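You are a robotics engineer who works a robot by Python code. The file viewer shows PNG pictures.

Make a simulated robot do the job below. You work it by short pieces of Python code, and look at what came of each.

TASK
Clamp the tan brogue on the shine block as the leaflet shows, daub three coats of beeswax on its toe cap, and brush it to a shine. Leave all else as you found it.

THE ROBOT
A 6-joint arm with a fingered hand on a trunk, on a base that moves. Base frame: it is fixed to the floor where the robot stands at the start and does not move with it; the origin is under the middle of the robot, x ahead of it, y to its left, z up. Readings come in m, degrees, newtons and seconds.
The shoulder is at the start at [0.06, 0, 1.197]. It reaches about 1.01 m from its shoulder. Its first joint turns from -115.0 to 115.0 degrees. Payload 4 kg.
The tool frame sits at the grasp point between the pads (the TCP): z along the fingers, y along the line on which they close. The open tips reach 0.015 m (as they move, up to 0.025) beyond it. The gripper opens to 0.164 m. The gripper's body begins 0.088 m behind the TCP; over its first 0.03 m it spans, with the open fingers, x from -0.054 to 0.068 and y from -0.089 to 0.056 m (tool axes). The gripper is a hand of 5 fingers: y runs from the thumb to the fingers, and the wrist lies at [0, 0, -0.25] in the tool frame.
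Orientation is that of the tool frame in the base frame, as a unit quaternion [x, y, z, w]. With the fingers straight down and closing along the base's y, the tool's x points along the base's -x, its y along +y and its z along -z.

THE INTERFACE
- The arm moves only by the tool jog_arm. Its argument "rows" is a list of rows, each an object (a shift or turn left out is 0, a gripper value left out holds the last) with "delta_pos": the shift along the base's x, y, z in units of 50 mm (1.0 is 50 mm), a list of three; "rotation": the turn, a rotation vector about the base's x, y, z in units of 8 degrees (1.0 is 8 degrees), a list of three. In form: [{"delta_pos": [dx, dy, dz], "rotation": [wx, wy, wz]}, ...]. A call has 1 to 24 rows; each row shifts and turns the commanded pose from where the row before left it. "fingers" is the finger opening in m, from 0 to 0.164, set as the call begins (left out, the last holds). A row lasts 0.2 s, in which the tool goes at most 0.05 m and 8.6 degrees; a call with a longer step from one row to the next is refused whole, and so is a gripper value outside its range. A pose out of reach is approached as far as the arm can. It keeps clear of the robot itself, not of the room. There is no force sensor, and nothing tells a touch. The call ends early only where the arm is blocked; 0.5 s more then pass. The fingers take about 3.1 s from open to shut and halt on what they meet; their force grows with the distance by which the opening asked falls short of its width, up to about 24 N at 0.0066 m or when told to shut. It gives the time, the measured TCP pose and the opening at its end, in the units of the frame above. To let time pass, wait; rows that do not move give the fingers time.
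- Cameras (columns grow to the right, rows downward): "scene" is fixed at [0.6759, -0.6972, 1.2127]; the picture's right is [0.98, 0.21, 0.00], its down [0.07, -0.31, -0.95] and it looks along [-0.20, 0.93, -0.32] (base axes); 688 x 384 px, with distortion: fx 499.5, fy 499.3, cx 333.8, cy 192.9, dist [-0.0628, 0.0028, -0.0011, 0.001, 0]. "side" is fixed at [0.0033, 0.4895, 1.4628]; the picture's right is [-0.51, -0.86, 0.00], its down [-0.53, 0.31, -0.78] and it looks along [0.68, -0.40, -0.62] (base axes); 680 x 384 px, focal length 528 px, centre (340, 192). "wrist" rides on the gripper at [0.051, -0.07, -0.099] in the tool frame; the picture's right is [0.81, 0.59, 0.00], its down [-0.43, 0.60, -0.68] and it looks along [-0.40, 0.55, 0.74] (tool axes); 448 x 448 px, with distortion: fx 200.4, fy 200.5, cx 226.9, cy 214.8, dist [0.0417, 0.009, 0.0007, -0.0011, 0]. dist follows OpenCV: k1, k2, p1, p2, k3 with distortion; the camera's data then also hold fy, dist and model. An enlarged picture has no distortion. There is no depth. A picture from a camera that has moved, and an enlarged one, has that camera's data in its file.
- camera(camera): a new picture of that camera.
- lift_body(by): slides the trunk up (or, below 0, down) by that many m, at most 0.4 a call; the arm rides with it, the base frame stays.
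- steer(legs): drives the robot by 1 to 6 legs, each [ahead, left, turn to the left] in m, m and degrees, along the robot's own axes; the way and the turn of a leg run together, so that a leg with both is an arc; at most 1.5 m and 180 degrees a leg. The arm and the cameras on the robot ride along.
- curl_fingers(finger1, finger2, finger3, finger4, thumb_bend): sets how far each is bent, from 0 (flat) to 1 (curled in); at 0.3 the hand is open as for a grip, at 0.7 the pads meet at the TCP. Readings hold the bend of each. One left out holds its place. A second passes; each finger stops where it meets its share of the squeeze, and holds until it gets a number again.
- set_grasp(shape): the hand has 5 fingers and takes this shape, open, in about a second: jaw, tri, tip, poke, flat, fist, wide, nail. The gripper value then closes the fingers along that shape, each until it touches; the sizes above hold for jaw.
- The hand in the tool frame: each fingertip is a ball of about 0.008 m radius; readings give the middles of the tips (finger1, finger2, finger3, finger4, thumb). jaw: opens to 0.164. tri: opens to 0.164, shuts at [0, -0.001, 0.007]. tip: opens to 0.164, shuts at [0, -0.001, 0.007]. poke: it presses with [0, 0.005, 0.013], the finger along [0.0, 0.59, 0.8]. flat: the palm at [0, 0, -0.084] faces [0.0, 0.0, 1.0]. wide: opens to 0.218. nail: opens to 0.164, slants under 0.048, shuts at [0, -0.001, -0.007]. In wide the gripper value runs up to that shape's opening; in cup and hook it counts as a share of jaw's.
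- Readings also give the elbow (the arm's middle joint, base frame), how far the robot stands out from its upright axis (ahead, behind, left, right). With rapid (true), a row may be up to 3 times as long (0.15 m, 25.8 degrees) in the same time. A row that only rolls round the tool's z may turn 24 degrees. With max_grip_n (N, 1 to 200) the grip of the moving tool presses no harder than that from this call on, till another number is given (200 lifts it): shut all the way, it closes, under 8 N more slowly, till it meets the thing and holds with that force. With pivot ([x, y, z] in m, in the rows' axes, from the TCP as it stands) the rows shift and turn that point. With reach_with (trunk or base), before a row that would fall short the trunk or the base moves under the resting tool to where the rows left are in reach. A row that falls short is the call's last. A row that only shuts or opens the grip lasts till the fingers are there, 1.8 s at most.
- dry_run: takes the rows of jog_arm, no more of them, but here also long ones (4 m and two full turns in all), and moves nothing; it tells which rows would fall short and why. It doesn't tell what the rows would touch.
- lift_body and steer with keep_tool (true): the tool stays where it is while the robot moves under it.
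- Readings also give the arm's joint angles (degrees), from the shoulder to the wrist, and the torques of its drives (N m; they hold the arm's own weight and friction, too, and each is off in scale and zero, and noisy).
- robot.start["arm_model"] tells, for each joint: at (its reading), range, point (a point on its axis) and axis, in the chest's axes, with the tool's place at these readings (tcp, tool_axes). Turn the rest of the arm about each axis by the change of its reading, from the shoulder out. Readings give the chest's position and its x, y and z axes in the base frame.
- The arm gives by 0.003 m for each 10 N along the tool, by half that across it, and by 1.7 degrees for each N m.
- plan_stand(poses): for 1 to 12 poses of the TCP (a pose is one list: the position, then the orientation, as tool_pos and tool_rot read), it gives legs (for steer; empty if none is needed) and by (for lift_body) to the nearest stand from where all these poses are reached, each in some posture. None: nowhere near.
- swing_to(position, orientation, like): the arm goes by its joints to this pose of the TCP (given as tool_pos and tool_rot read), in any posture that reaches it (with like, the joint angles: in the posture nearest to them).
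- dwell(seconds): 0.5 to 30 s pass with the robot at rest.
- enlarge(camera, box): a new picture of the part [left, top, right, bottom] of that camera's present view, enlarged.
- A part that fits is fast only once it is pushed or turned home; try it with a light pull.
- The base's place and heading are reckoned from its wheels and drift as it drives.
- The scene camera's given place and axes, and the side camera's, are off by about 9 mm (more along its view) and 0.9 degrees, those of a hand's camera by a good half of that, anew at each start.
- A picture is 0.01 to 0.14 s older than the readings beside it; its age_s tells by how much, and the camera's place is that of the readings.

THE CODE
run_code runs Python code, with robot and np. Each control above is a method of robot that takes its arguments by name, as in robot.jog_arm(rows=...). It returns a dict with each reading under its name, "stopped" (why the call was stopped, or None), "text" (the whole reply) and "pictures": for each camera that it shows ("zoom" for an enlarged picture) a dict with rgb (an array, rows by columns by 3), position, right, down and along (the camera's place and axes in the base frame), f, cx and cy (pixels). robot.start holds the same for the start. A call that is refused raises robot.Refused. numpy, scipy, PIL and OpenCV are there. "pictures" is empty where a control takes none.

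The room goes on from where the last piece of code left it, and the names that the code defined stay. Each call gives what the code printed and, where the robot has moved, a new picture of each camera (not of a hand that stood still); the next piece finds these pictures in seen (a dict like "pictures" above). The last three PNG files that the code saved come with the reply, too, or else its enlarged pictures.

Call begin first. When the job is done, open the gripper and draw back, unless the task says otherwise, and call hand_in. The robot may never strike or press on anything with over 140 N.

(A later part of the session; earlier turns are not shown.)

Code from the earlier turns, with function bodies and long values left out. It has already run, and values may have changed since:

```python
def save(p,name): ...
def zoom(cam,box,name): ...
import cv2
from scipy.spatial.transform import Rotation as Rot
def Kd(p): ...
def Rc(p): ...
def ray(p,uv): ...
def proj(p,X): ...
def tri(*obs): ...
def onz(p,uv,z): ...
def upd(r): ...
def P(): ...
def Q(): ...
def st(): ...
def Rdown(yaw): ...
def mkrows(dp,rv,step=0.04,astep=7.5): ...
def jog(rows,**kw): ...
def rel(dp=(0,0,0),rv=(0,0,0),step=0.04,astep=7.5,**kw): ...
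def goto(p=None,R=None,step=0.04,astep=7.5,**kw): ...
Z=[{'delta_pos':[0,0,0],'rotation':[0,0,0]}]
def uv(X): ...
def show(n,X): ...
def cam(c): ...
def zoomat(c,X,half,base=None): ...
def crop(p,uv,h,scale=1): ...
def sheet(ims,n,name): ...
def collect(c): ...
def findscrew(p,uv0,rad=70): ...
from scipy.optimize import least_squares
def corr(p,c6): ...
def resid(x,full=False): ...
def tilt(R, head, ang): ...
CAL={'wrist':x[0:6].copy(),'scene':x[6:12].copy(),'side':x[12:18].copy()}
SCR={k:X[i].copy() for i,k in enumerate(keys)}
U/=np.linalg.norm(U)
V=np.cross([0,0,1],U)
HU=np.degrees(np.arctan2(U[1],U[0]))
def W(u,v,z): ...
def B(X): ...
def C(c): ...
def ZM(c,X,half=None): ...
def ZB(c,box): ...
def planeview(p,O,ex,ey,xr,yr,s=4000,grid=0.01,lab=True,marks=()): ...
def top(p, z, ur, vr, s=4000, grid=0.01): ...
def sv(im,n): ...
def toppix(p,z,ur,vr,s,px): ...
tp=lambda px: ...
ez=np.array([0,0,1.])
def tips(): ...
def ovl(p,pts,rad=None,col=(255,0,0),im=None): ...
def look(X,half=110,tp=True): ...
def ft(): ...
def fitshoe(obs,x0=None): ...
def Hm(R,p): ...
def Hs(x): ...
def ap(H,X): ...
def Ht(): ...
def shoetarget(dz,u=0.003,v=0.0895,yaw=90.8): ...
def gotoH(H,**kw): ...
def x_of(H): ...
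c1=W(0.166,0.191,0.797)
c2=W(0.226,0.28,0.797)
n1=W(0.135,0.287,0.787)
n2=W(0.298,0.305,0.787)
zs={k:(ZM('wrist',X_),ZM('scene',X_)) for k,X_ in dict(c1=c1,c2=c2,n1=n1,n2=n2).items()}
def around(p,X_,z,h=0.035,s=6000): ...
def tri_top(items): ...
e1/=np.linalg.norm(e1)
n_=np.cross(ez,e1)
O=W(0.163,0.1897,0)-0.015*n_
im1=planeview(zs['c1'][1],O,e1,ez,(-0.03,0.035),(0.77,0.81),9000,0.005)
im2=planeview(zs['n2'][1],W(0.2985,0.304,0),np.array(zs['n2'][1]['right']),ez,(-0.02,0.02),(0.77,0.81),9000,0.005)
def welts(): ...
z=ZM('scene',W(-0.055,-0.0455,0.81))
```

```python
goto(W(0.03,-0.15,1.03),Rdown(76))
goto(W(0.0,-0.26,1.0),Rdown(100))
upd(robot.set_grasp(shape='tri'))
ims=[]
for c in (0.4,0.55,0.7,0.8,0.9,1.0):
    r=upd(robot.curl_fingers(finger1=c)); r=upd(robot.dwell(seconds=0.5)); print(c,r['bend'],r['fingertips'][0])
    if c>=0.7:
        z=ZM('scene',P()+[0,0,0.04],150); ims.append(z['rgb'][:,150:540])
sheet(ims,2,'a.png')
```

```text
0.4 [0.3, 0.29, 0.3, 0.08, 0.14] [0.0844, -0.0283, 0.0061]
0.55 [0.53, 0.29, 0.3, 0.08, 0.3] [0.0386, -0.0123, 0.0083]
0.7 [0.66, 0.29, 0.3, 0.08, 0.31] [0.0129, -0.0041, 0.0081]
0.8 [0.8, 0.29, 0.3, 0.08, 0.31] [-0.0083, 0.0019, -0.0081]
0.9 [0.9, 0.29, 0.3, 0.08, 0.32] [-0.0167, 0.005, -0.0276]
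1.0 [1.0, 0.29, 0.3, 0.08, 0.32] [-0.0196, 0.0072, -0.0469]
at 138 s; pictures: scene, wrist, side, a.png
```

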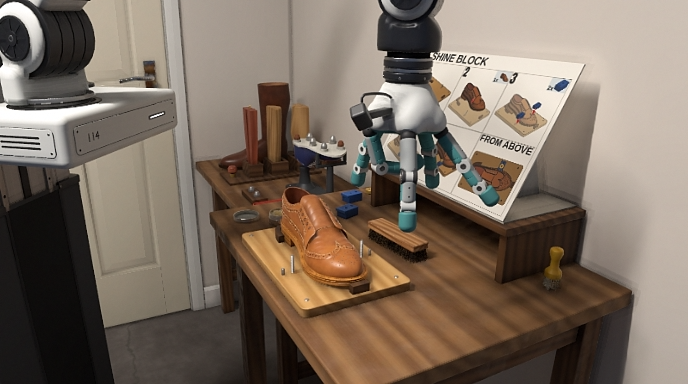

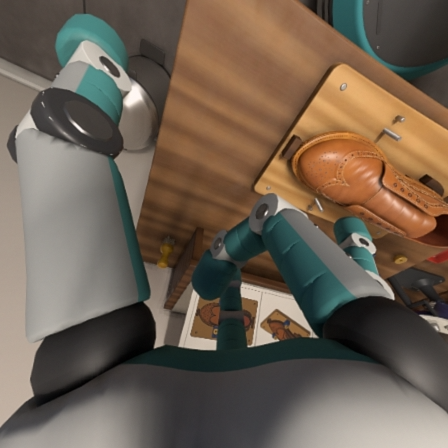

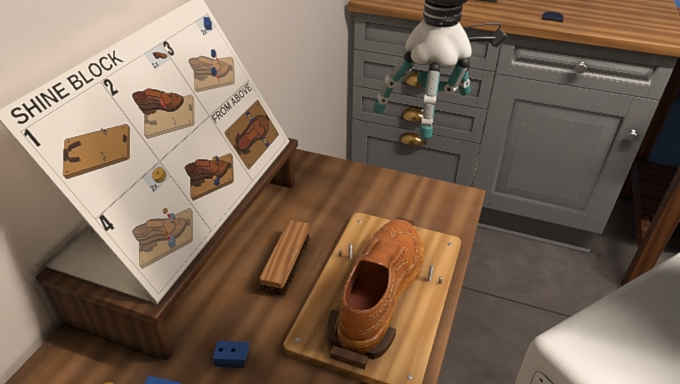

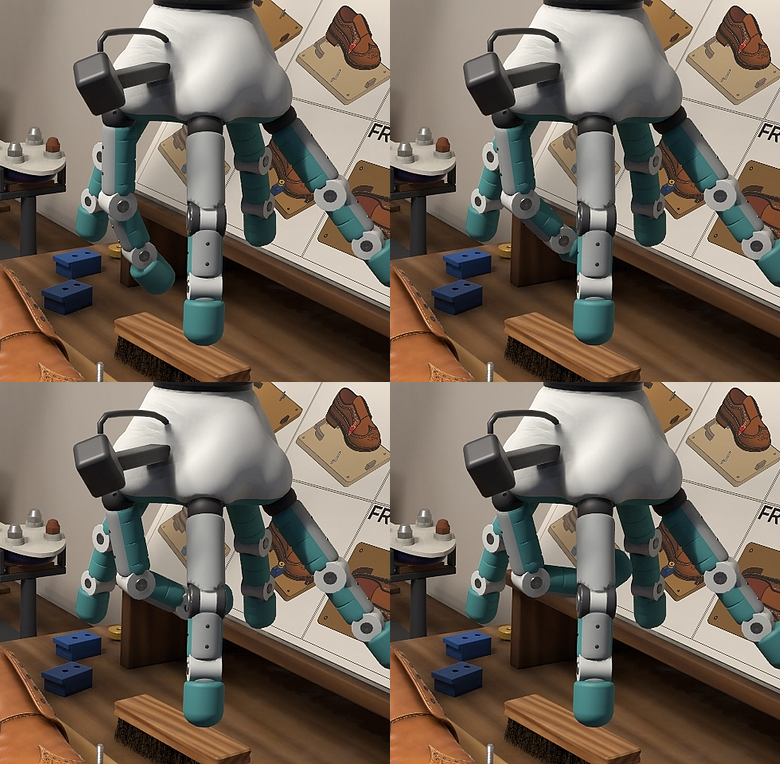

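```python
def setb(n=3,**kw):
    r=upd(robot.curl_fingers(**kw))
    for i in range(n):
        b0=np.array(r['bend']); r=upd(robot.dwell(seconds=0.5))
        if np.abs(np.array(r['bend'])-b0).max()<0.005: break
    return r
goto(W(0.0,-0.26,1.0),Rdown(118))
AZ={'finger1':-18,'finger2':54,'finger3':126,'finger4':198,'thumb':-90}
ims=[]
for c1_,c4_ in ((1.0,0.0),(0.3,0.62),(0.55,0.3)):
    r=setb(6,finger1=c1_,finger4=c4_,finger2=0.0,finger3=0.0,thumb_bend=0.0); print(r['bend'],r['fingertips'])
    z=ZM('scene',P()+[0,0,0.04],150)
    e=Q().apply([np.cos(np.radians(-18)),np.sin(np.radians(-18)),0])
    ims.append(planeview(z,P(),e,-Q().apply([0,0,1]),(-0.04,0.13),(-0.025,0.125),2400,0.01))
r=setb(6,finger1=0.63,finger4=0.0); print(r['bend'],r['fingertips'])
z=ZM('scene',P()+[0,0,0.04],150); ims.append(planeview(z,P(),e,-Q().apply([0,0,1]),(-0.04,0.13),(-0.025,0.125),2400,0.01))
sheet(ims,2,'a.png')
```

```text
[1.0, 0.09, 0.0, 0.0, 0.0] [[-0.0196, 0.0072, -0.0469], [0.068, 0.0928, -0.0092], [-0.0692, 0.0951, -0.0105], [-0.1186, -0.0377, -0.0159], [0.0, -0.1189, -0.0134]]
[0.32, 0.09, 0.0, 0.62, 0.01] [[0.082, -0.0264, 0.0062], [0.068, 0.0928, -0.0092], [-0.0692, 0.0951, -0.0105], [-0.0227, -0.0084, 0.0069], [0.0, -0.1189, -0.0134]]
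[0.55, 0.09, 0.0, 0.3, 0.0] [[0.0371, -0.0121, 0.0071], [0.068, 0.0928, -0.0092], [-0.0692, 0.0951, -0.0105], [-0.0853, -0.0278, 0.0067], [0.0, -0.1189, -0.0134]]
[0.63, 0.09, 0.0, 0.0, 0.0] [[0.0213, -0.0066, 0.0058], [0.068, 0.0928, -0.0092], [-0.0692, 0.0951, -0.0105], [-0.1125, -0.0364, -0.0111], [0.0, -0.1189, -0.0134]]
at 151 s; pictures: scene, wrist, side, a.png
```

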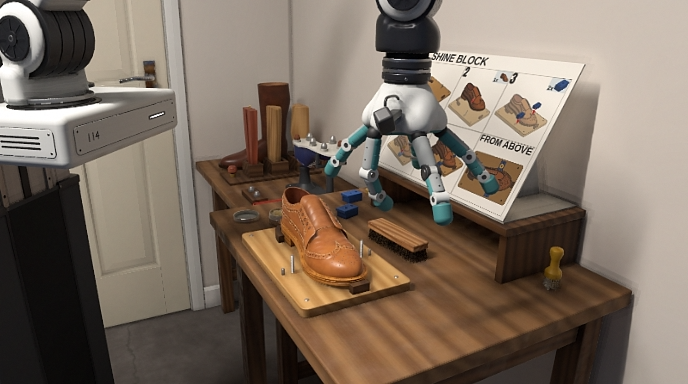

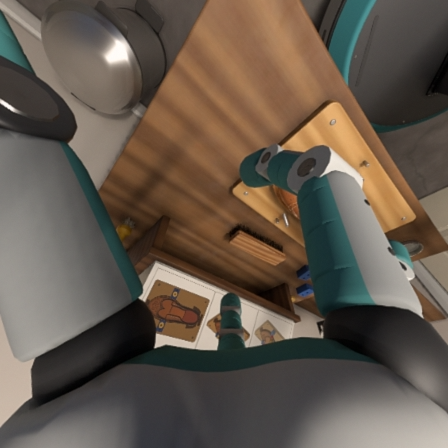

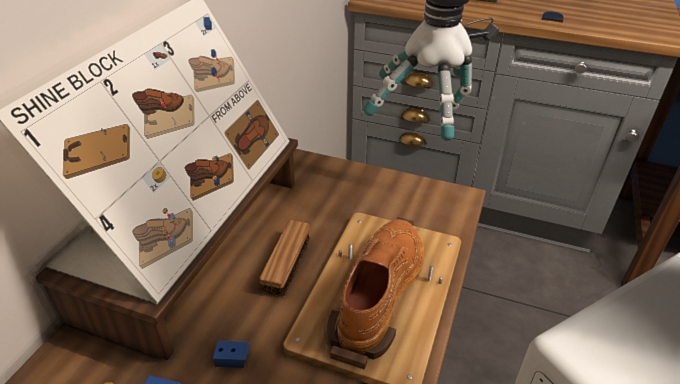

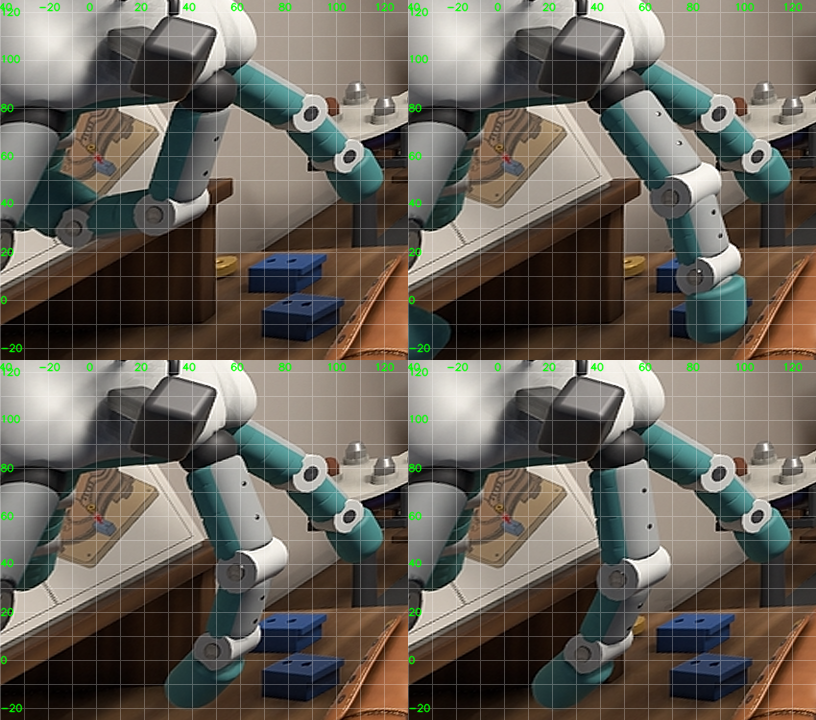

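```python
def wref(verbose=True):
    b=C('wrist'); obs=[]
    for k,X_ in SCR.items():
        z=zoomat('wrist',X_,37,b)
        if z is None: continue
        q=findscrew(z,proj(corr(z,CAL['wrist']),X_)[0],20)
        if q is not None: obs.append((z,X_,q))
    f=lambda d: np.r_[np.concatenate([proj(corr(z,CAL['wrist']+d),X_)[0]-q for z,X_,q in obs])/0.5 if obs else [],d[:3]/0.001,d[3:]/0.003]
    s=least_squares(f,np.zeros(6),x_scale=0.001)
    if verbose: print('wref',len(obs),s.x,np.round(np.abs(s.fun[:-6]).max()*0.5,2) if obs else '')
    return CAL['wrist']+s.x
upd(robot.set_grasp(shape='wide'))
goto(W(0.0,-0.2,1.05),Rdown(76))
SV=[]
for u,v in [(0.03,-0.10),(0.07,-0.10),(0.07,-0.05),(0.07,0.0),(0.03,0.0),(0.03,-0.05),(-0.03,-0.05),(-0.03,-0.10),(-0.03,0.0)]:
    goto(W(u+0.02,v,1.03),tilt(Rdown(76),220,15)); jog(Z*2)
    c6=wref(); z=corr(zoomat('wrist',W(0,-0.06,0.84),85,C('wrist')),c6); SV.append(z)
print([B(z['position']) for z in SV])
sheet([z['rgb'][::2,::2] for z in SV],5,'a.png')
```

```text
wref 4 [-0.0005  0.0005  0.0005 -0.0006 -0.0016 -0.0004] 0.16
wref 2 [-0.0003  0.0004  0.0002 -0.0014 -0.0007 -0.0015] 0.05
wref 2 [-0.      0.0003  0.0003 -0.0011  0.0003 -0.0019] 0.06
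wref 2 [ 0.0001  0.001   0.0011 -0.0041  0.      0.0007] 0.06
wref 4 [ 0.0001  0.0003  0.0002  0.0007 -0.0005 -0.0006] 0.32
wref 4 [-0.0006  0.0004  0.0008 -0.0006 -0.0005  0.0012] 0.28
wref 4 [ 0.0006 -0.0002  0.0001 -0.0002  0.0012 -0.0016] 0.22
wref 4 [ 0.0003 -0.0004  0.      0.0008  0.0004 -0.0013] 0.06
wref 4 [ 0.0007  0.0004  0.0006 -0.0002  0.0007  0.0005] 0.27
[array([-0.0078, -0.1044,  1.1481]), array([ 0.0345, -0.1024,  1.1472]), array([ 0.0337, -0.0545,  1.1492]), array([ 0.0319, -0.0061,  1.1485]), array([-0.0057, -0.0039,  1.1488]), array([-0.0037, -0.0526,  1.1486]), array([-0.0653, -0.0545,  1.1495]), array([-0.0653, -0.1031,  1.1482]), array([-0.0654, -0.0028,  1.1484])]
at 168 s; pictures: scene, wrist, side, a.png
```

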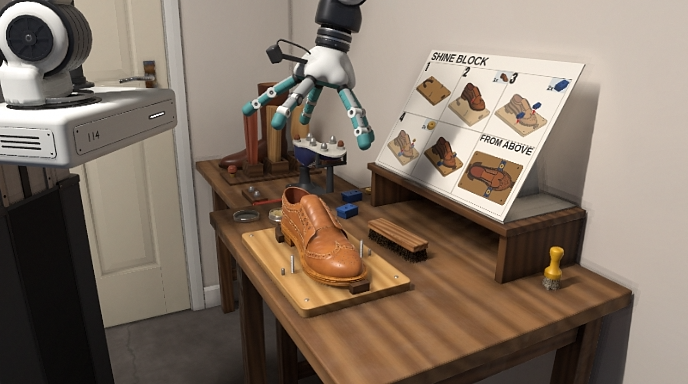

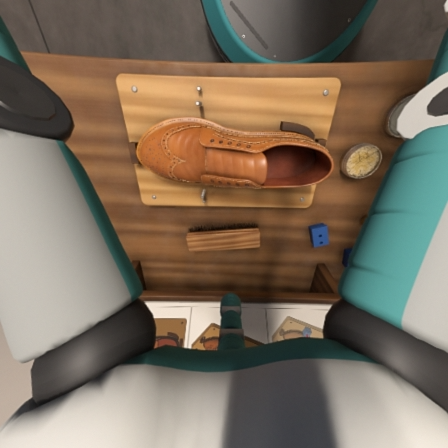

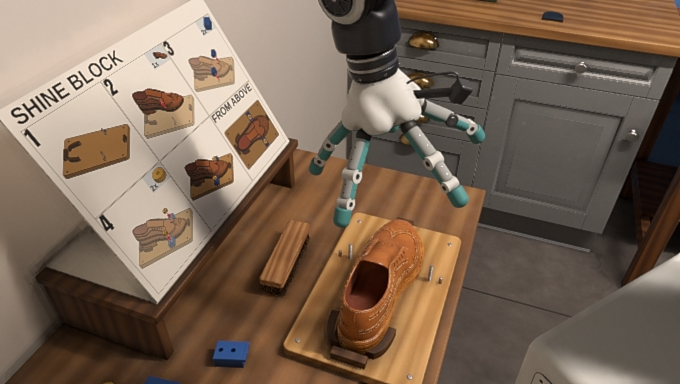

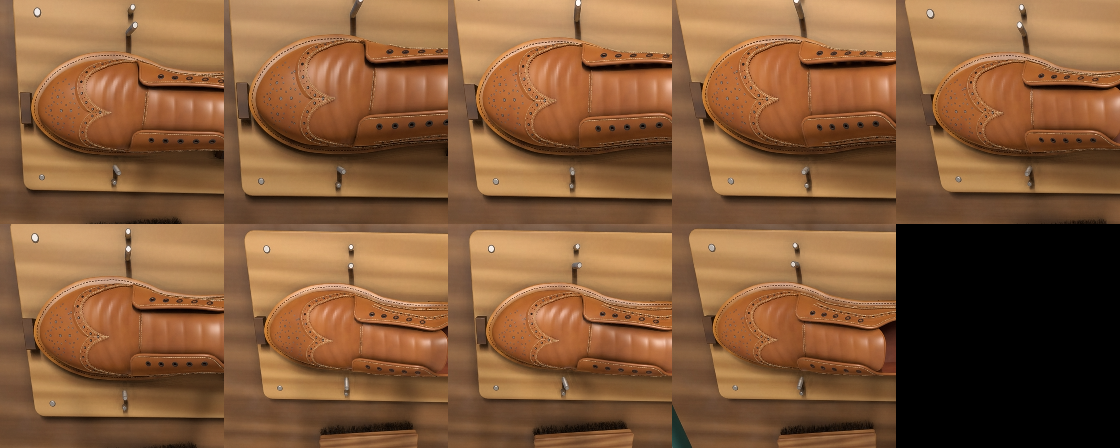

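```python
ur=(-0.06,0.06); vr=(-0.155,0.04); s_=2000
zsw=np.arange(0.795,0.91,0.0007)
def hp(im):
    g=im.astype(np.float32).mean(2); return g-cv2.GaussianBlur(g,(0,0),2.5)
best=None; vol=[]
for z_ in zsw:
    I=[hp(top(p,z_,ur,vr,s_,0)) for p in SV]
    N=[i/np.sqrt(cv2.GaussianBlur(i*i,(0,0),2.2)+6) for i in I]
    sm=sum(N); sq=sum(n*n for n in N)
    vol.append(cv2.GaussianBlur((sm*sm-sq)/(len(N)*(len(N)-1)),(0,0),2.0))
vol=np.array(vol); HZ=zsw[vol.argmax(0)]; HC=vol.max(0)
m=HC>0.3
col=cv2.applyColorMap(np.clip((HZ-0.795)/0.115*255,0,255).astype(np.uint8),cv2.COLORMAP_TURBO)[...,::-1]*m[...,None]
col=cv2.resize(col.astype(np.uint8),None,fx=2,fy=2,interpolation=cv2.INTER_NEAREST)
uu=ur[0]+np.arange(HZ.shape[1])/s_; vv=vr[1]-np.arange(HZ.shape[0])/s_
print('     '+' '.join('%4d'%u for u in range(-50,55,5)))
for v in range(30,-155,-5):
    row=[]
    for u in range(-50,55,5):
        k=m&(np.abs(uu[None]-u/1000)<0.002)&(np.abs(vv[:,None]-v/1000)<0.0025)
        row.append('%4d'%round(np.median(HZ[k])*1000) if k.sum()>6 else '   .')
    print('%4d '%v+' '.join(row))
sheet([col,top(SV[5],0.84,ur,vr,4000)],2,'a.png')
```

```text
-50  -45  -40  -35  -30  -25  -20  -15  -10   -5    0    5   10   15   20   25   30   35   40   45   50
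  30    .    .    .  825  840  827  892  890    .  884    .    .    .  898  898    .    .    .    .    .    .
  25    .    .    .  825    .  883  889  887    .  890    .    .    .  898  898  892    .  880    .    .    .
  20    .    .    .  822    .  880  888  884    .  891  892  894  893  897  897  893    .  879    .    .    .
  15    .    .    .  822  833  878  886  883    .  892  893  895  897  895  895  890    .  876    .    .    .
  10    .    .    .  818  870  878  884  880    .    .    .    .    .  893  893  888    .  873    .    .    .
   5    .    .  815  817  867  873  882  877  882  883  885    .  886  891  890  884    .  872  859    .    .
   0    .    .  814    .  864  874  879  875  882  885  885    .    .  888  887  884    .  869  862    .    .
  -5    .    .  814    .  863  873  877  873  882  873    .    .    .  885  885  883    .  866  859    .    .
 -10    .    .  814    .  859  869  876  871  874  876  877  878  878  883  883  878  876    .  862    .    .
 -15    .    .  813  854    .  869  873  869  876  878    .    .    .  880  880  877  875    .  859    .  831
 -20    .    .  825  852  864  866  871  867  880  869    .    .    .  877  877  871  869    .  856    .  829
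 -25    .  810  836    .  864  866  870  866  866    .    .    .    .  873  873  871  869    .  843  836  819
 -30    .  810  836    .    .  868  868  864  865  866  866  866  865  870  871  870    .    .  841  840  817
 -35  808    .  836    .    .  865  865  864  864  865  866  866  865  868  868    .    .    .  841  838  815
 -40  808  810  835  852  857  860  858  858    .    .    .    .    .    .  865  863  859  855    .  838  813
 -45  809  817  834    .  858  852    .    .    .    .    .    .    .    .    .  862  859    .  834  832  810
 -50  808  816  834    .    .  850  852  853  854    .    .    .    .    .    .    .    .    .  834  832  810
 -55  808  815  835    .    .  849  851  852  854    .    .    .    .    .    .    .    .    .  834    .  808
 -60  808  831  836  837  845  846  850  850  851    .    .    .    .    .    .    .    .    .  834    .  809
 -65  808  831  835  838    .  846  847  850  850    .    .  851    .    .    .    .    .    .  834  825  809
 -70  808  831  833  838  843  845  848  848  848    .  850  850  850    .    .    .    .  837  835  824  810
 -75  808  811  834  838  841  843  845  848    .    .  849  849  849    .    .    .    .  837  835  820  810
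 -80  808  811  834  838  841  843  845  845    .  848  848  848  848  847    .    .    .  838  832  819  810
 -85  808  810  813  836  841  842  844  845  846  847  847  847  847  846  845  843  841  837  833  810  810
 -90  807  810  812  836  840  842  844  845  846  846  846  845  846  845  845  843  841  836  822  810  809
 -95  806  810  815    .  839  841  844  845  845  845  845  845    .  845  844  842  839    .  821  811  809
-100  804  810  812  815    .  841  842  843  843  844    .  843  843  843    .  841    .  824  821  812  810
-105    .  810  812  815    .    .  840  842  843  843  843  843  843    .    .  837    .  823  813  814    .
-110    .  808  812  814    .  836  837    .  841  842  842  842  842  841  839    .    .  822  813  814    .
-115    .    .  812  813  816    .  836  839  840  841  841  841  841  839  837    .  824  815  813  814    .
-120    .    .  810  813  815  819  835  837  839  839    .    .  838  838  836  831  823  814  815    .    .
-125    .    .    .  811  814  816  820    .  837    .  838  838  837  836  835    .  815  813  810    .    .
-130    .    .    .    .  812  815  817  821    .    .  836  835    .    .  826  816  814  810    .    .    .
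-135    .    .    .    .    .    .  815  817  822  823  844  843  824  820  817  815  812  813  806  799    .
-140    .    .    .    .    .    .  815  816  817  819  821  822  821  817  816  814  809  808  799    .    .
-145    .    .    .    .    .    .    .  815  816  817  817  817  817  817  816  800  799  800  795    .    .
-150    .    .    .    .    .    .    .  802  811  813  816  817  815  812  813  796  796  796    .    .    .
at 168 s; pictures: a.png
```

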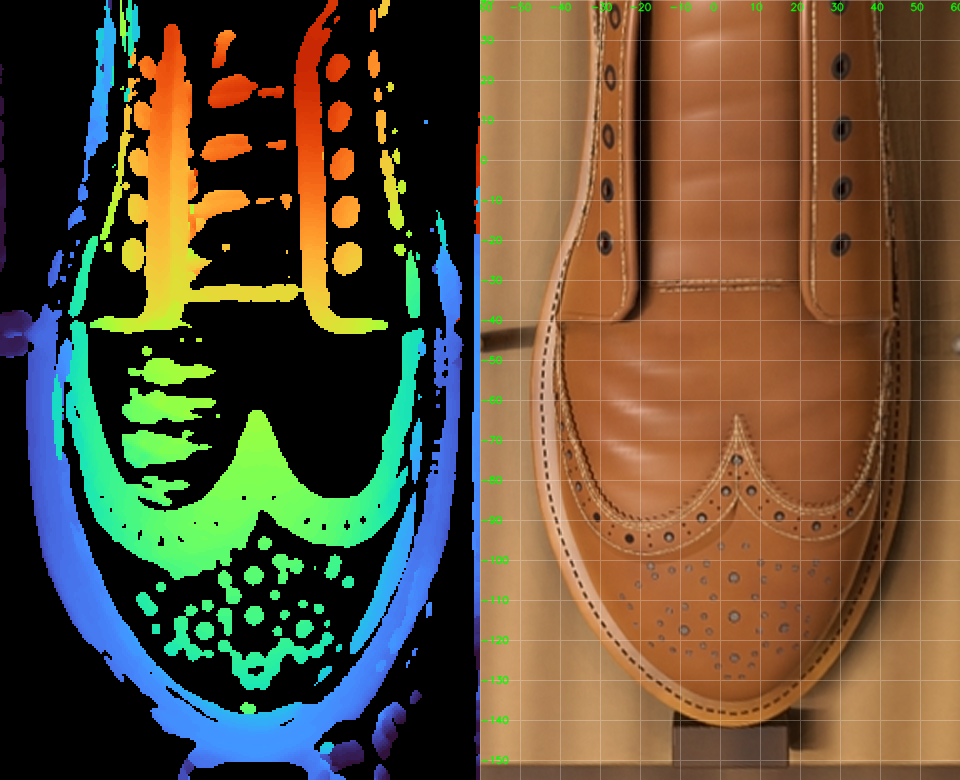

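```python
from scipy.spatial import cKDTree
CS=np.array([[-141,818,-3,9],[-138,826,-12,17],[-130,836,-22,25],[-120,840,-29,33],[-110,842,-35,38],[-100,844,-39,42],[-85,847,-43,45],[-70,850,-45,46],[-55,856,-45,46],[-42,866,-43,46],[-30,871,-41,46],[-15,880,-37,44],[0,888,-34,43],[20,898,-33,42],[45,905,-32,42],[70,895,-32,40],[110,895,-28,34],[134,895,-10,16]])/1000
def shoez(u,v,n=3.2):
    t,l,r_=[np.interp(v,CS[:,0],CS[:,i]) for i in (1,2,3)]
    q=np.abs((u-(l+r_)/2)/((r_-l)/2)); return 0.81+(t-0.81)*np.clip(1-q**n,0,1)**(1/n)
pc=[]
for v in np.arange(-0.141,0.135,0.002):
    t,l,r_=[np.interp(v,CS[:,0],CS[:,i]) for i in (1,2,3)]
    for th in np.linspace(0,np.pi,120):
        c_,s2=np.cos(th),np.sin(th); pc.append(W((l+r_)/2+(r_-l)/2*np.sign(c_)*abs(c_)**(2/3.2),v,0.81+(t-0.81)*s2**(2/3.2)))
    for zz in np.arange(0.81,0.81+(t-0.81)*0.3,0.002): pc+= [W(l,v,zz),W(r_,v,zz)]
    for zz in (0.80,0.805,0.81): pc+=[W(l-0.007,v,zz),W(r_+0.007,v,zz)]
SHOE=cKDTree(np.array(pc))
def boxpts(u0,u1,v0,v1,z0,z1,d=0.004):
    g=np.array(np.meshgrid(*[np.linspace(a_,b_,int((b_-a_)/d)+2) for a_,b_ in((u0,u1),(v0,v1),(z0,z1))],indexing='ij'))
    mk=np.zeros(g.shape[1:],bool); mk[[0,-1]]=1; mk[:,[0,-1]]=1; mk[:,:,[0,-1]]=1
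    g=g[:,mk].T; return W(0,0,0)+g[:,:1]*U+g[:,1:2]*V+g[:,2:]*ez
lf=[W(0.256+(0.403-0.256)*t,v,0.891+(1.155-0.891)*t) for t in np.linspace(0,1,70) for v in np.linspace(-0.212,0.212,100)]
SHELF=cKDTree(np.vstack([boxpts(0.241,0.445,-0.236,0.236,0.875,0.89),boxpts(0.252,0.445,0.212,0.228,0.779,0.875),boxpts(0.252,0.445,-0.228,-0.212,0.779,0.875),lf]))
FB=np.array([0,0.3,0.55,0.63,0.7,0.8,1.0])
FJ=np.array([[[81,51],[105,26],[119,11]],[[74,45],[85,13],[89,-7]],[[66,39],[56,6],[39,-7]],[[52,37],[38,5],[22,-6]],[[43,37],[24,8],[8,-7]],[[40,37],[12,17],[-9,8]],[[34,38],[0,32],[-21,47]]])/1000
def handpts(bends):
    out=[]
    for az,b_ in zip((-18,54,126,198,-90),bends):
        J=np.array([[0.046,0.087]]+[[np.interp(b_,FB,FJ[:,j,i]) for i in (0,1)] for j in range(3)])
        e=np.array([np.cos(np.radians(az)),np.sin(np.radians(az)),0])
        pts=np.vstack([np.linspace(J[j],J[j+1],8) for j in range(3)])
        out.append((pts[:,:1]*e+pts[:,1:]*np.array([0,0,-1.]),0.0105))
    out.append((np.array([[0.035*np.cos(t),0.035*np.sin(t),zz] for t in np.linspace(0,6.28,16) for zz in(-0.105,-0.13)]+[[0.02*np.cos(t),0.02*np.sin(t),zz] for t in np.linspace(0,6.28,8) for zz in(-0.16,-0.19)]),0.023))
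    out.append((np.array([[0.058,-0.08,-0.108],[0.03,-0.042,-0.112]]),0.02))
    out.append((np.array([[0,0,-0.22],[0,0,-0.25]]),0.055))
    return out
def clear(p,R,bends,tree):
    return np.array([tree.query(p+R.apply(q))[0].min()-r_ for q,r_ in handpts(bends)])*1000
for t in (0,5,10,15):
    print(t,'far',clear(W(0.079,-0.0455,0.819),tilt(Rdown(HU-90),HU+180,t),[1,.62,.62,1,.62],SHOE).round(),'near',clear(W(-0.079,-0.0455,0.819),tilt(Rdown(HU-90),HU,t),[1,.62,.62,1,.62],SHOE).round())
goto(W(0.0,-0.26,1.0),Rdown(76))
r=setb(8,finger1=1.0,finger4=1.0,finger2=0.5,finger3=0.5,thumb_bend=0.5); ft()
r=setb(8,finger2=0.62,finger3=0.62,thumb_bend=0.62); ft()
look(P()+[0,0,0.04],120)
```

```text
0 far [ 15.  30.  -0.  -3.  17.  30.  72. 113.] near [  1.   1.  31.  18.  22.  34.   8. 116.]
5 far [ 20.  29.   1.   1.  16.  36.  79. 119.] near [  5.   2.  30.  22.  21.  41.  16. 124.]
10 far [ 24.  28.   2.   6.  16.  43.  85. 126.] near [  9.   3.  29.  26.  21.  48.  24. 131.]
15 far [ 28.  28.   2.  10.  15.  49.  91. 134.] near [ 14.   3.  29.  30.  20.  54.  33. 139.]
w 0.0359 bend [0.75, 0.5, 0.5, 0.75, 0.5]
[[ 0.0059 -0.0003 -0.005 ]
 [ 0.029   0.0407  0.0071]
 [-0.0291  0.0399  0.007 ]
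 [-0.0052  0.0008 -0.0067]
 [-0.0006 -0.0497  0.0074]]
w 0.0135 bend [0.75, 0.62, 0.62, 0.75, 0.62]
[[ 0.0059  0.0013 -0.0052]
 [ 0.0143  0.0195  0.007 ]
 [-0.0141  0.0201  0.0073]
 [-0.0052  0.0008 -0.0067]
 [ 0.     -0.0247  0.0073]]
at 176 s; pictures: scene, wrist, side, a.png, b.png
```

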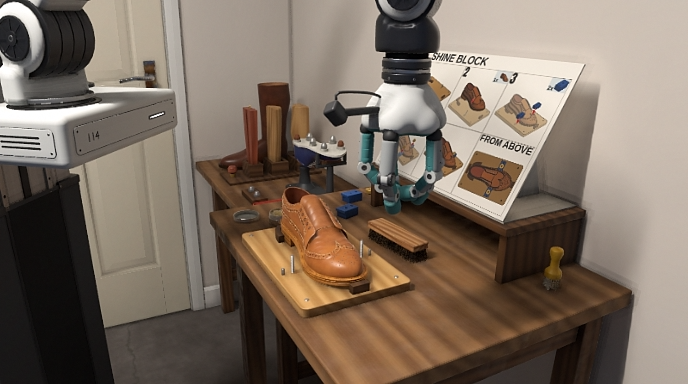

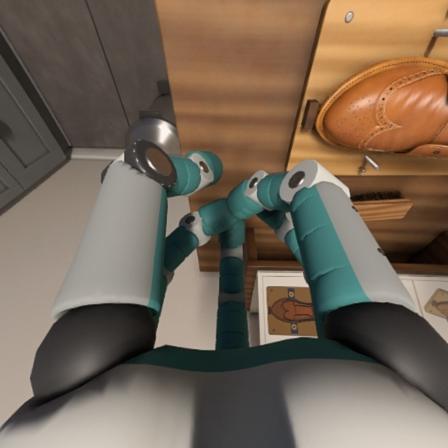

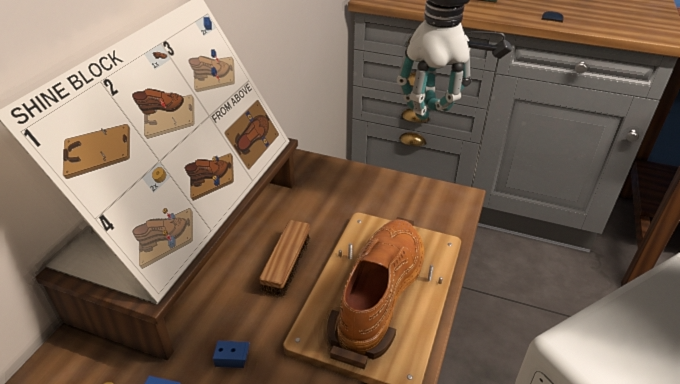

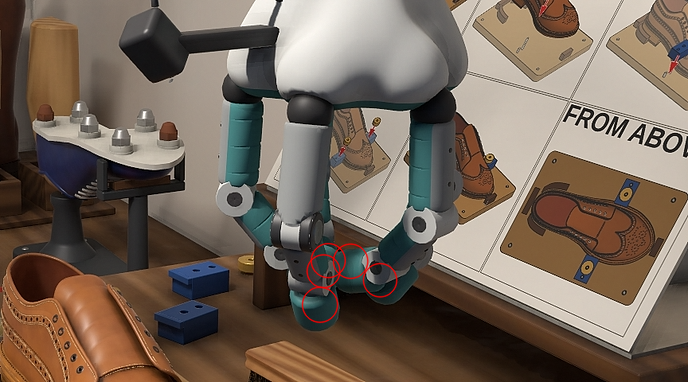

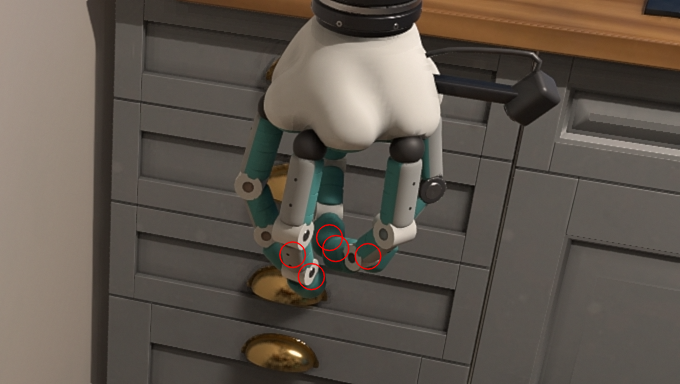

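```python
r=setb(8,finger1=0.3,finger2=0.45,finger3=0.45,thumb_bend=0.45,finger4=0.7); ft()
r=setb(8,finger4=1.0); ft()
r=setb(8,finger1=1.0); ft()
r=setb(8,finger2=0.62,finger3=0.62,thumb_bend=0.62); ft()
look(P()+[0,0,0.04],120)
```

```text
w 0.0763 bend [0.3, 0.45, 0.45, 0.7, 0.45]
[[ 0.086  -0.0263  0.0065]
 [ 0.0348  0.0476  0.0066]
 [-0.0348  0.0479  0.0072]
 [-0.0076 -0.0028  0.0068]
 [-0.0001 -0.0594  0.0073]]
w 0.0763 bend [0.3, 0.45, 0.45, 1.0, 0.45]
[[ 0.086  -0.0263  0.0065]
 [ 0.0348  0.0476  0.0066]
 [-0.0348  0.0479  0.0072]
 [ 0.0203  0.0073 -0.0471]
 [-0.0001 -0.0594  0.0073]]
w 0.0575 bend [0.88, 0.45, 0.45, 1.0, 0.45]
[[-0.0152  0.0045 -0.0231]
 [ 0.0348  0.0476  0.0066]
 [-0.0348  0.0479  0.0072]
 [ 0.0199  0.0073 -0.0491]
 [-0.0001 -0.0594  0.0073]]
w 0.0304 bend [0.88, 0.62, 0.62, 1.0, 0.62]
[[-0.0152  0.0045 -0.0231]
 [ 0.0148  0.0193  0.0059]
 [-0.014   0.0205  0.0059]
 [ 0.0199  0.0073 -0.0491]
 [ 0.0004 -0.0256  0.0071]]
at 191 s; pictures: scene, wrist, side, a.png, b.png
```

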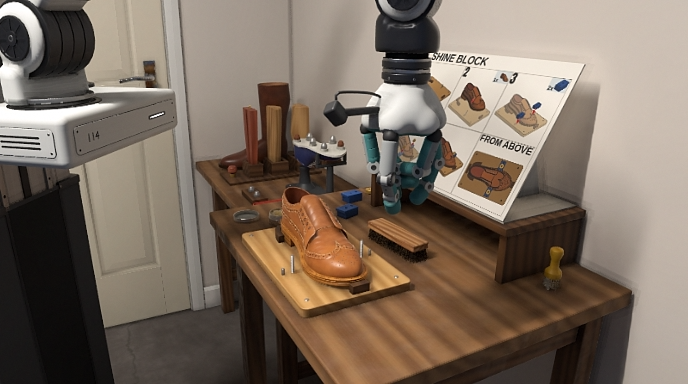

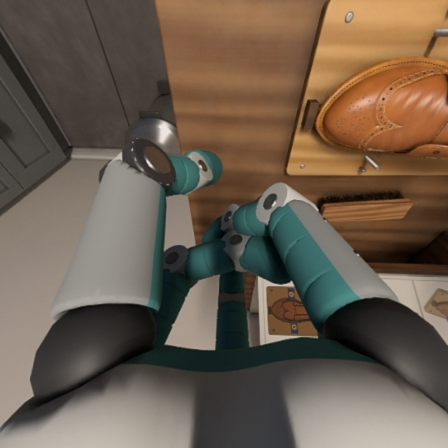

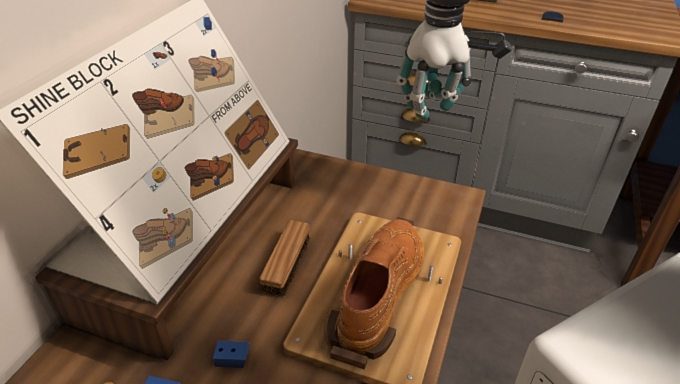

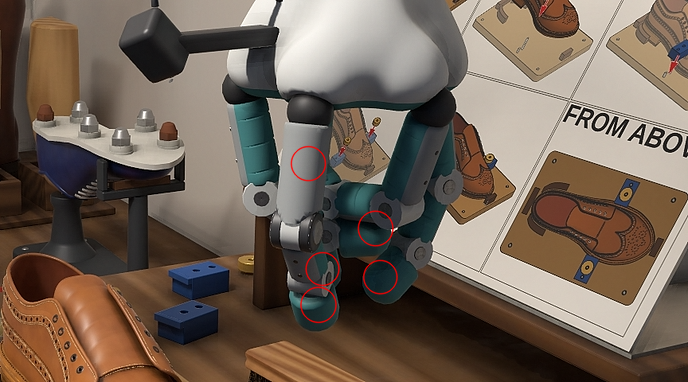

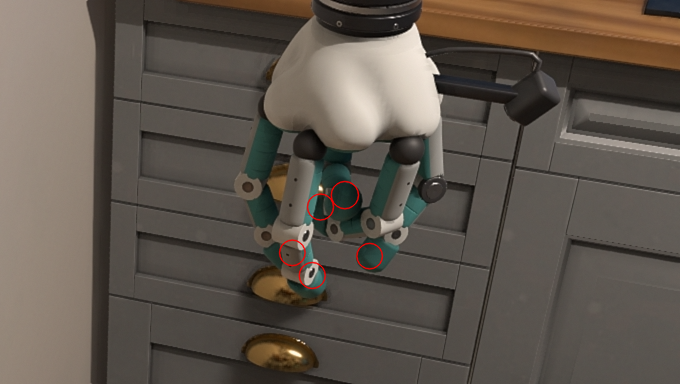

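```python
r=setb(3,finger1=0.87,finger2=0.56,finger3=0.56,thumb_bend=0.55); ft()
def clampH(o,ang):  # origin: top of stud hole; x toward pin hole; ang from +u
    return Hm(Rot.from_euler('z',HU+ang,degrees=True),o)
def graspH(t,side,dx=0.010,dy=0.005,dz=0.002,lean=0):
    # in clamp frame; side=-1: fingers on the clamp's -y side
    R=tilt(Rdown(90*side),180,t)
    if lean: R=tilt(R,-90,lean)
    return Hm(R,np.array([dx,side*dy,dz]))
def clr(H,bends,tree): return clear(H[:3,3],Rot.from_matrix(H[:3,:3]),bends,tree).round()
HC1=clampH(W(0.1636,0.1901,0.7998),17.5); HC2=clampH(W(0.224,0.2787,0.7998),7.6)
HF=clampH(W(0.07,-0.0455,0.817),0); HN=clampH(W(-0.07,-0.0455,0.817),180)
bo=[.87,.56,.56,1,.55]; bc=[.87,.63,.63,1,.6]
for t in (0,4,7,10):
    print(t,'pick1',clr(HC1@graspH(t,-1),bo,SHELF),'far',clr(HF@graspH(t,-1),bc,SHOE),'open',clr(HF@graspH(t,-1),[.87,.6,.6,1,.57],SHOE))
    print(t,'pick1 flipped',clr(HC1@graspH(t,1),bo,SHELF),'near',clr(HN@graspH(t,1),bc,SHOE))
for l in (0,10,15,20): print(l,'pick2',clr(HC2@graspH(0,-1,lean=l),bo,SHELF),clr(HC2@graspH(0,1,lean=l),bo,SHELF))
```

```text
w 0.0365 bend [0.86, 0.56, 0.56, 1.0, 0.55]
[[-0.0142  0.0046 -0.0192]
 [ 0.0214  0.0283  0.0078]
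 [-0.0209  0.0304  0.0066]
 [ 0.0201  0.0069 -0.0478]
 [ 0.0001 -0.0383  0.0073]]
0 pick1 [18. 14. 70. 42. 70. 13. 36. 80.] far [ 14.  30.   2.  -1.  17.  32.  74. 115.] open [ 14.  33.  -1.  -1.  18.  32.  74. 115.]
0 pick1 flipped [59. 96. 44. 13. 43. 15. 69. 82.] near [ -2.   3.  31.  19.  23.  37.   9. 118.]
4 pick1 [13. 10. 65. 40. 64.  6. 28. 67.] far [ 15.  29.   3.   2.  17.  37.  79. 120.] open [ 15.  33.  -0.   2.  18.  37.  79. 120.]
4 pick1 flipped [58. 90. 39.  7. 38.  8. 62. 69.] near [  2.   4.  30.  23.  22.  42.  16. 124.]
7 pick1 [ 9.  7. 60. 39. 60.  0. 23. 57.] far [ 17.  29.   3.   5.  17.  41.  83. 125.] open [ 17.  32.   0.   5.  17.  41.  83. 125.]
7 pick1 flipped [57. 86. 35.  3. 35.  3. 57. 59.] near [  4.   4.  30.  25.  22.  46.  21. 129.]
10 pick1 [ 5.  4. 56. 38. 55. -5. 17. 46.] far [ 18.  28.   4.   7.  16.  45.  87. 129.] open [ 18.  32.   1.   7.  17.  45.  87. 129.]
10 pick1 flipped [56. 81. 31. -1. 31. -3. 52. 49.] near [  7.   5.  29.  28.  22.  50.  26. 133.]
0 pick2 [39. -9. 18. 33. 75. -5. 68. 49.] [45. 81. 79. 30. -9. -0. 20. 56.]
10 pick2 [43. -2. 23. 40. 76.  9. 84. 77.] [53. 83. 77. 43. -5. 17. 31. 85.]
15 pick2 [45.  1. 26. 44. 75. 17. 92. 92.] [ 55.  82.  76.  48.  -2.  26.  38. 101.]
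20 pick2 [ 47.   2.  27.  48.  73.  26. 100. 107.] [ 56.  80.  75.  53.  -0.  34.  46. 116.]
at 192 s; pictures: scene, wrist, side
```

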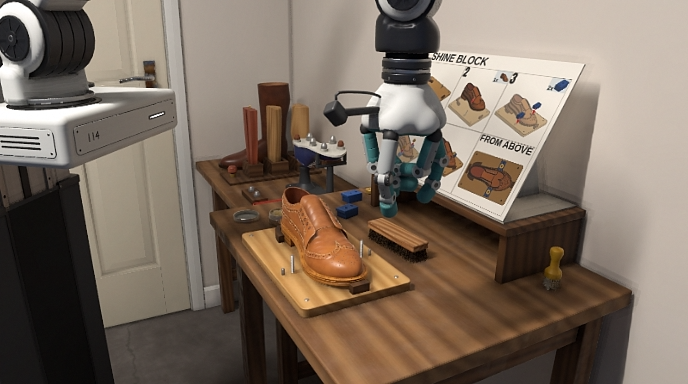

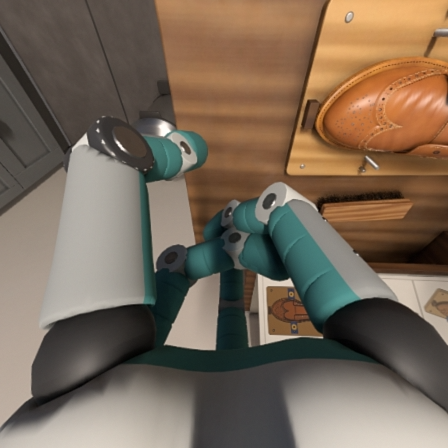

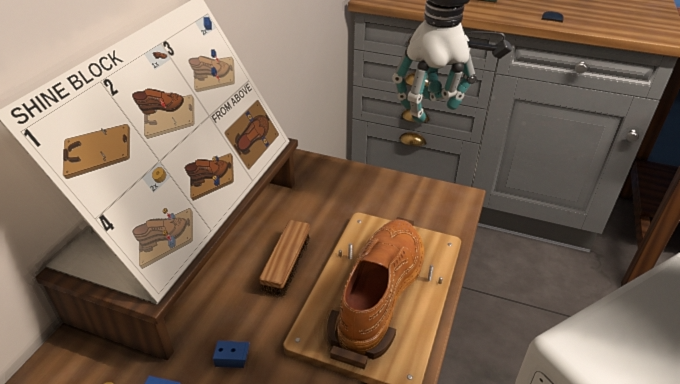

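```python
def shift(H,d): H=H.copy(); H[:3,3]+=d; return H
def pathclr(Hs_,bends,tree):
    out=[]
    for A_,B_ in zip(Hs_[:-1],Hs_[1:]):
        Ra,Rb=Rot.from_matrix(A_[:3,:3]),Rot.from_matrix(B_[:3,:3]); rv=(Rb*Ra.inv()).as_rotvec()
        out.append(min(clear(A_[:3,3]*(1-t)+B_[:3,3]*t,Rot.from_rotvec(rv*t)*Ra,bends,tree).min() for t in np.linspace(0,1,15)))
    return np.round(out)
def go(H,step=0.03,astep=7,settle=2):
    rows=mkrows(H[:3,3]-P(),(Rot.from_matrix(H[:3,:3])*Q().inv()).as_rotvec(),step,astep)
    r=jog(rows+Z*settle)
    e=np.linalg.norm(P()-H[:3,3]); ea=np.degrees((Rot.from_matrix(H[:3,:3])*Q().inv()).magnitude())
    if e>0.003 or ea>1: print('OFF',round(e,4),round(ea,1))
    return r
Hg=HC1@graspH(4,-1); e1=HC1[:3,0]
path=[Ht(),Hm(Rdown(10),W(0.09,0.0,1.0)),shift(Hg,-0.04*e1+0.19*ez),shift(Hg,-0.025*e1+0.03*ez),shift(Hg,0.015*ez),Hg]
print(pathclr(path,bo,SHELF),pathclr(path,bo,SHOE))
for H in path[1:4]: go(H)
go(path[4],0.008); st()
look(P(),70)
```

```text
[141. 107.  26.   7.   6.] [ 90.  88.  89.  89. 109.]
t 200.0 pos [0.4886, 0.3915, 0.8161] rot [0.881, 0.473, -0.032, 0.014] w 0.0365 j [-42.5, 56.1, 0.0, 85.8, -0.9, 42.0, 76.7] bend [0.86, 0.56, 0.56, 1.0, 0.55]
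at 200 s; pictures: scene, wrist, side, a.png, b.png
```

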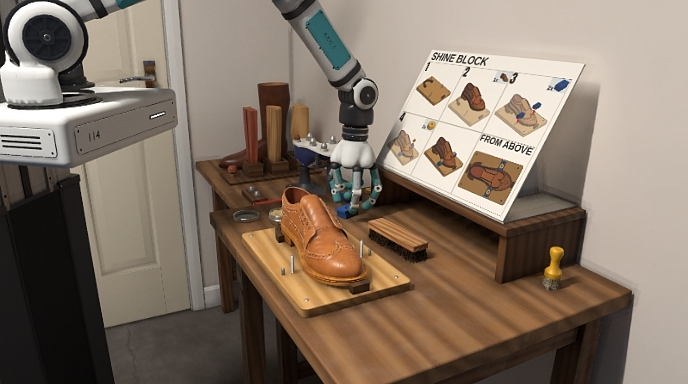

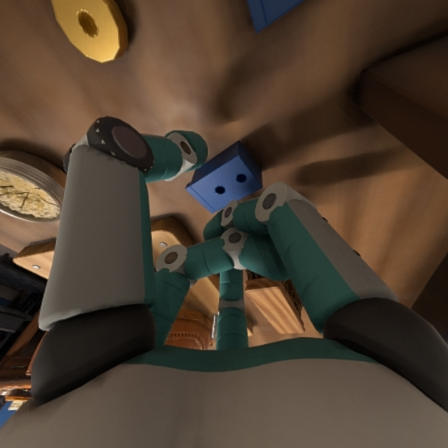

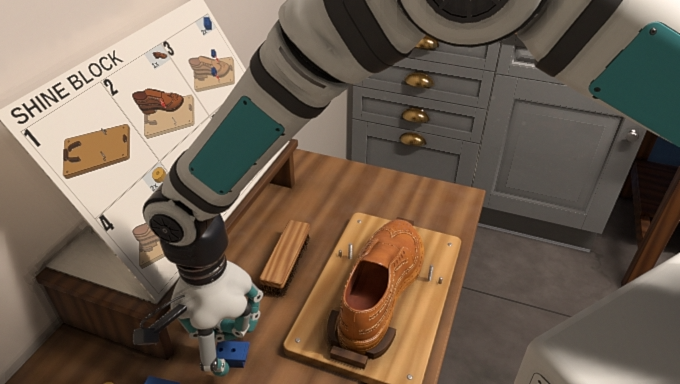

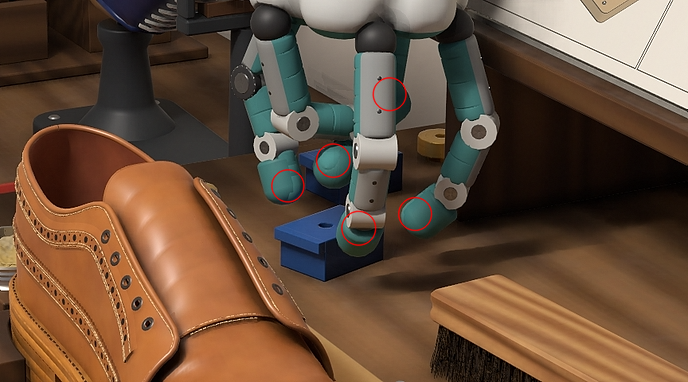

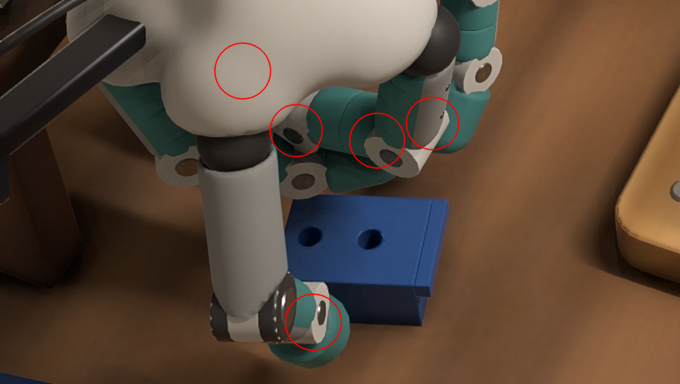

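```python
def clampmodel():
    L=[]
    def poly(p): L.append(np.array(p,float))
    poly([[-.019,-.015,0],[.0275,-.015,0],[.0275,.015,0],[-.019,.015,0],[-.019,-.015,0]])
    for y in(-.015,.015): poly([[-.019,y,0],[-.019,y,-.006],[-.014,y,-.006],[-.014,y,-.021],[.0275,y,-.021],[.0275,y,0]])
    poly([[-.014,-.015,-.021],[-.014,.015,-.021]]); poly([[.0275,-.015,-.021],[.0275,.015,-.021]])
    for x_ in(0,.018): poly([[x_+.0036*np.cos(t),.0036*np.sin(t),0] for t in np.linspace(0,2*np.pi,25)])
    return L
CM=clampmodel()
def draw(p,L,H=np.eye(4),im=None,col=(0,255,0)):
    im=p['rgb'].copy() if im is None else im
    for l in L:
        q=proj(p,l@H[:3,:3].T+H[:3,3])
        if np.abs(q).max()<1e4: cv2.polylines(im,[np.round(q*8).astype(np.int32)],False,col,1,cv2.LINE_AA,3)
    return im
go(Hg,0.004); st()
w=ZM('wrist',HC1[:3,3],50); sv(draw(w,CM,HC1),'c.png')
r=setb(3,finger2=0.62,finger3=0.62,thumb_bend=0.585); ft()
r=setb(3,finger2=0.72,finger3=0.72,thumb_bend=0.72); ft()
w=ZM('wrist',HC1[:3,3],50); sv(draw(w,CM,HC1),'b.png')
a=ZM('scene',HC1[:3,3]); sv(draw(a,CM,HC1),'a.png')
```

```text
t 201.3 pos [0.4909, 0.39, 0.8032] rot [0.88, 0.473, -0.03, 0.02] w 0.0365 j [-42.6, 57.8, 0.0, 84.8, -2.0, 41.1, 77.7] bend [0.86, 0.56, 0.56, 1.0, 0.55]
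w 0.0319 bend [0.86, 0.62, 0.62, 1.0, 0.58]
[[-0.0142  0.0046 -0.0192]
 [ 0.0152  0.0202  0.0066]
 [-0.0134  0.0203  0.0068]
 [ 0.0201  0.0069 -0.0478]
 [-0.0004 -0.0333  0.0077]]
w 0.0298 bend [0.86, 0.62, 0.62, 1.0, 0.7]
[[-0.0142  0.0046 -0.0192]
 [ 0.0112  0.0176  0.0112]
 [-0.0102  0.0169  0.0113]
 [ 0.0201  0.0069 -0.0478]
 [-0.0002 -0.0246  0.013 ]]
at 204 s; pictures: scene, wrist, side, c.png, b.png, a.png
```

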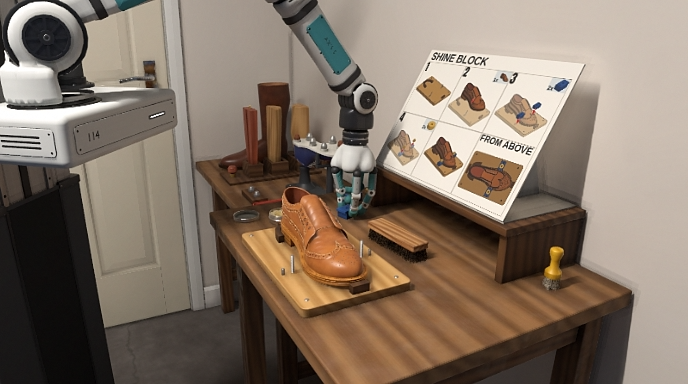

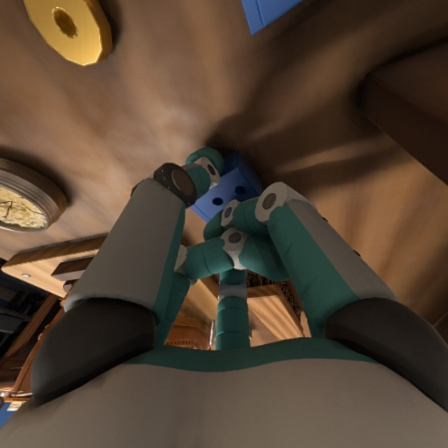

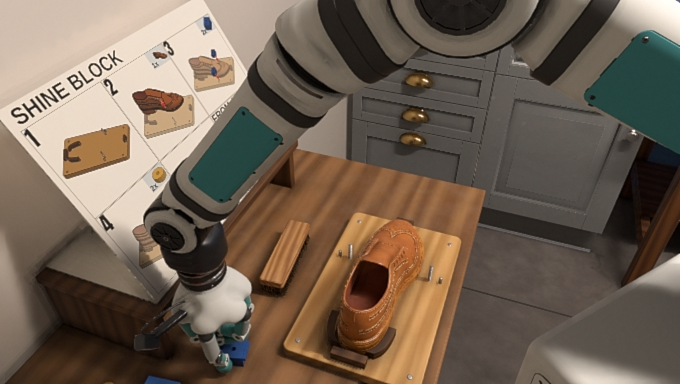

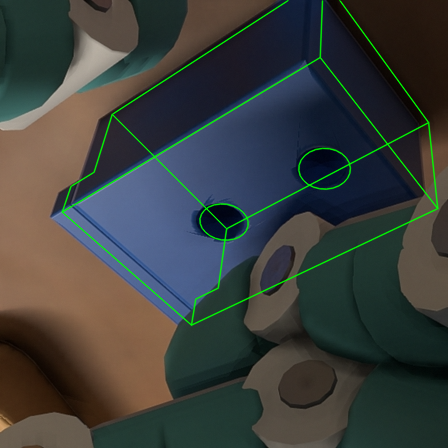

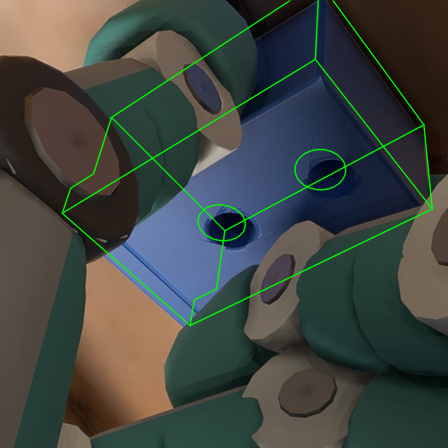

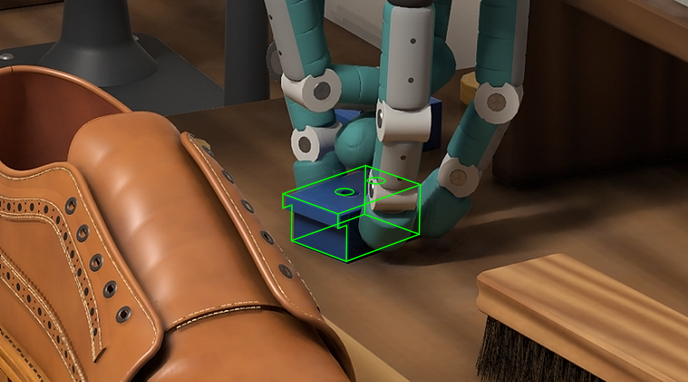

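```python
GC=np.linalg.inv(Ht())@HC1
rel([0,0,0.015],step=0.005); rel(-0.03*e1+0.02*ez,step=0.01); jog(Z*2); ft()
Hc=Ht()@GC
w=ZM('wrist',Hc[:3,3],50); a=ZM('scene',Hc[:3,3]); b=ZM('side',Hc[:3,3])
sv(draw(a,CM,Hc),'a.png'); sv(draw(b,CM,Hc),'b.png'); sv(draw(w,CM,Hc),'c.png')
```

```text
w 0.0297 bend [0.86, 0.62, 0.62, 1.0, 0.7]
[[-0.0142  0.0046 -0.0192]
 [ 0.0109  0.0174  0.0114]
 [-0.0104  0.018   0.0112]
 [ 0.0201  0.0069 -0.0478]
 [ 0.0001 -0.0233  0.013 ]]
at 207 s; pictures: scene, wrist, side, a.png, b.png, c.png
```

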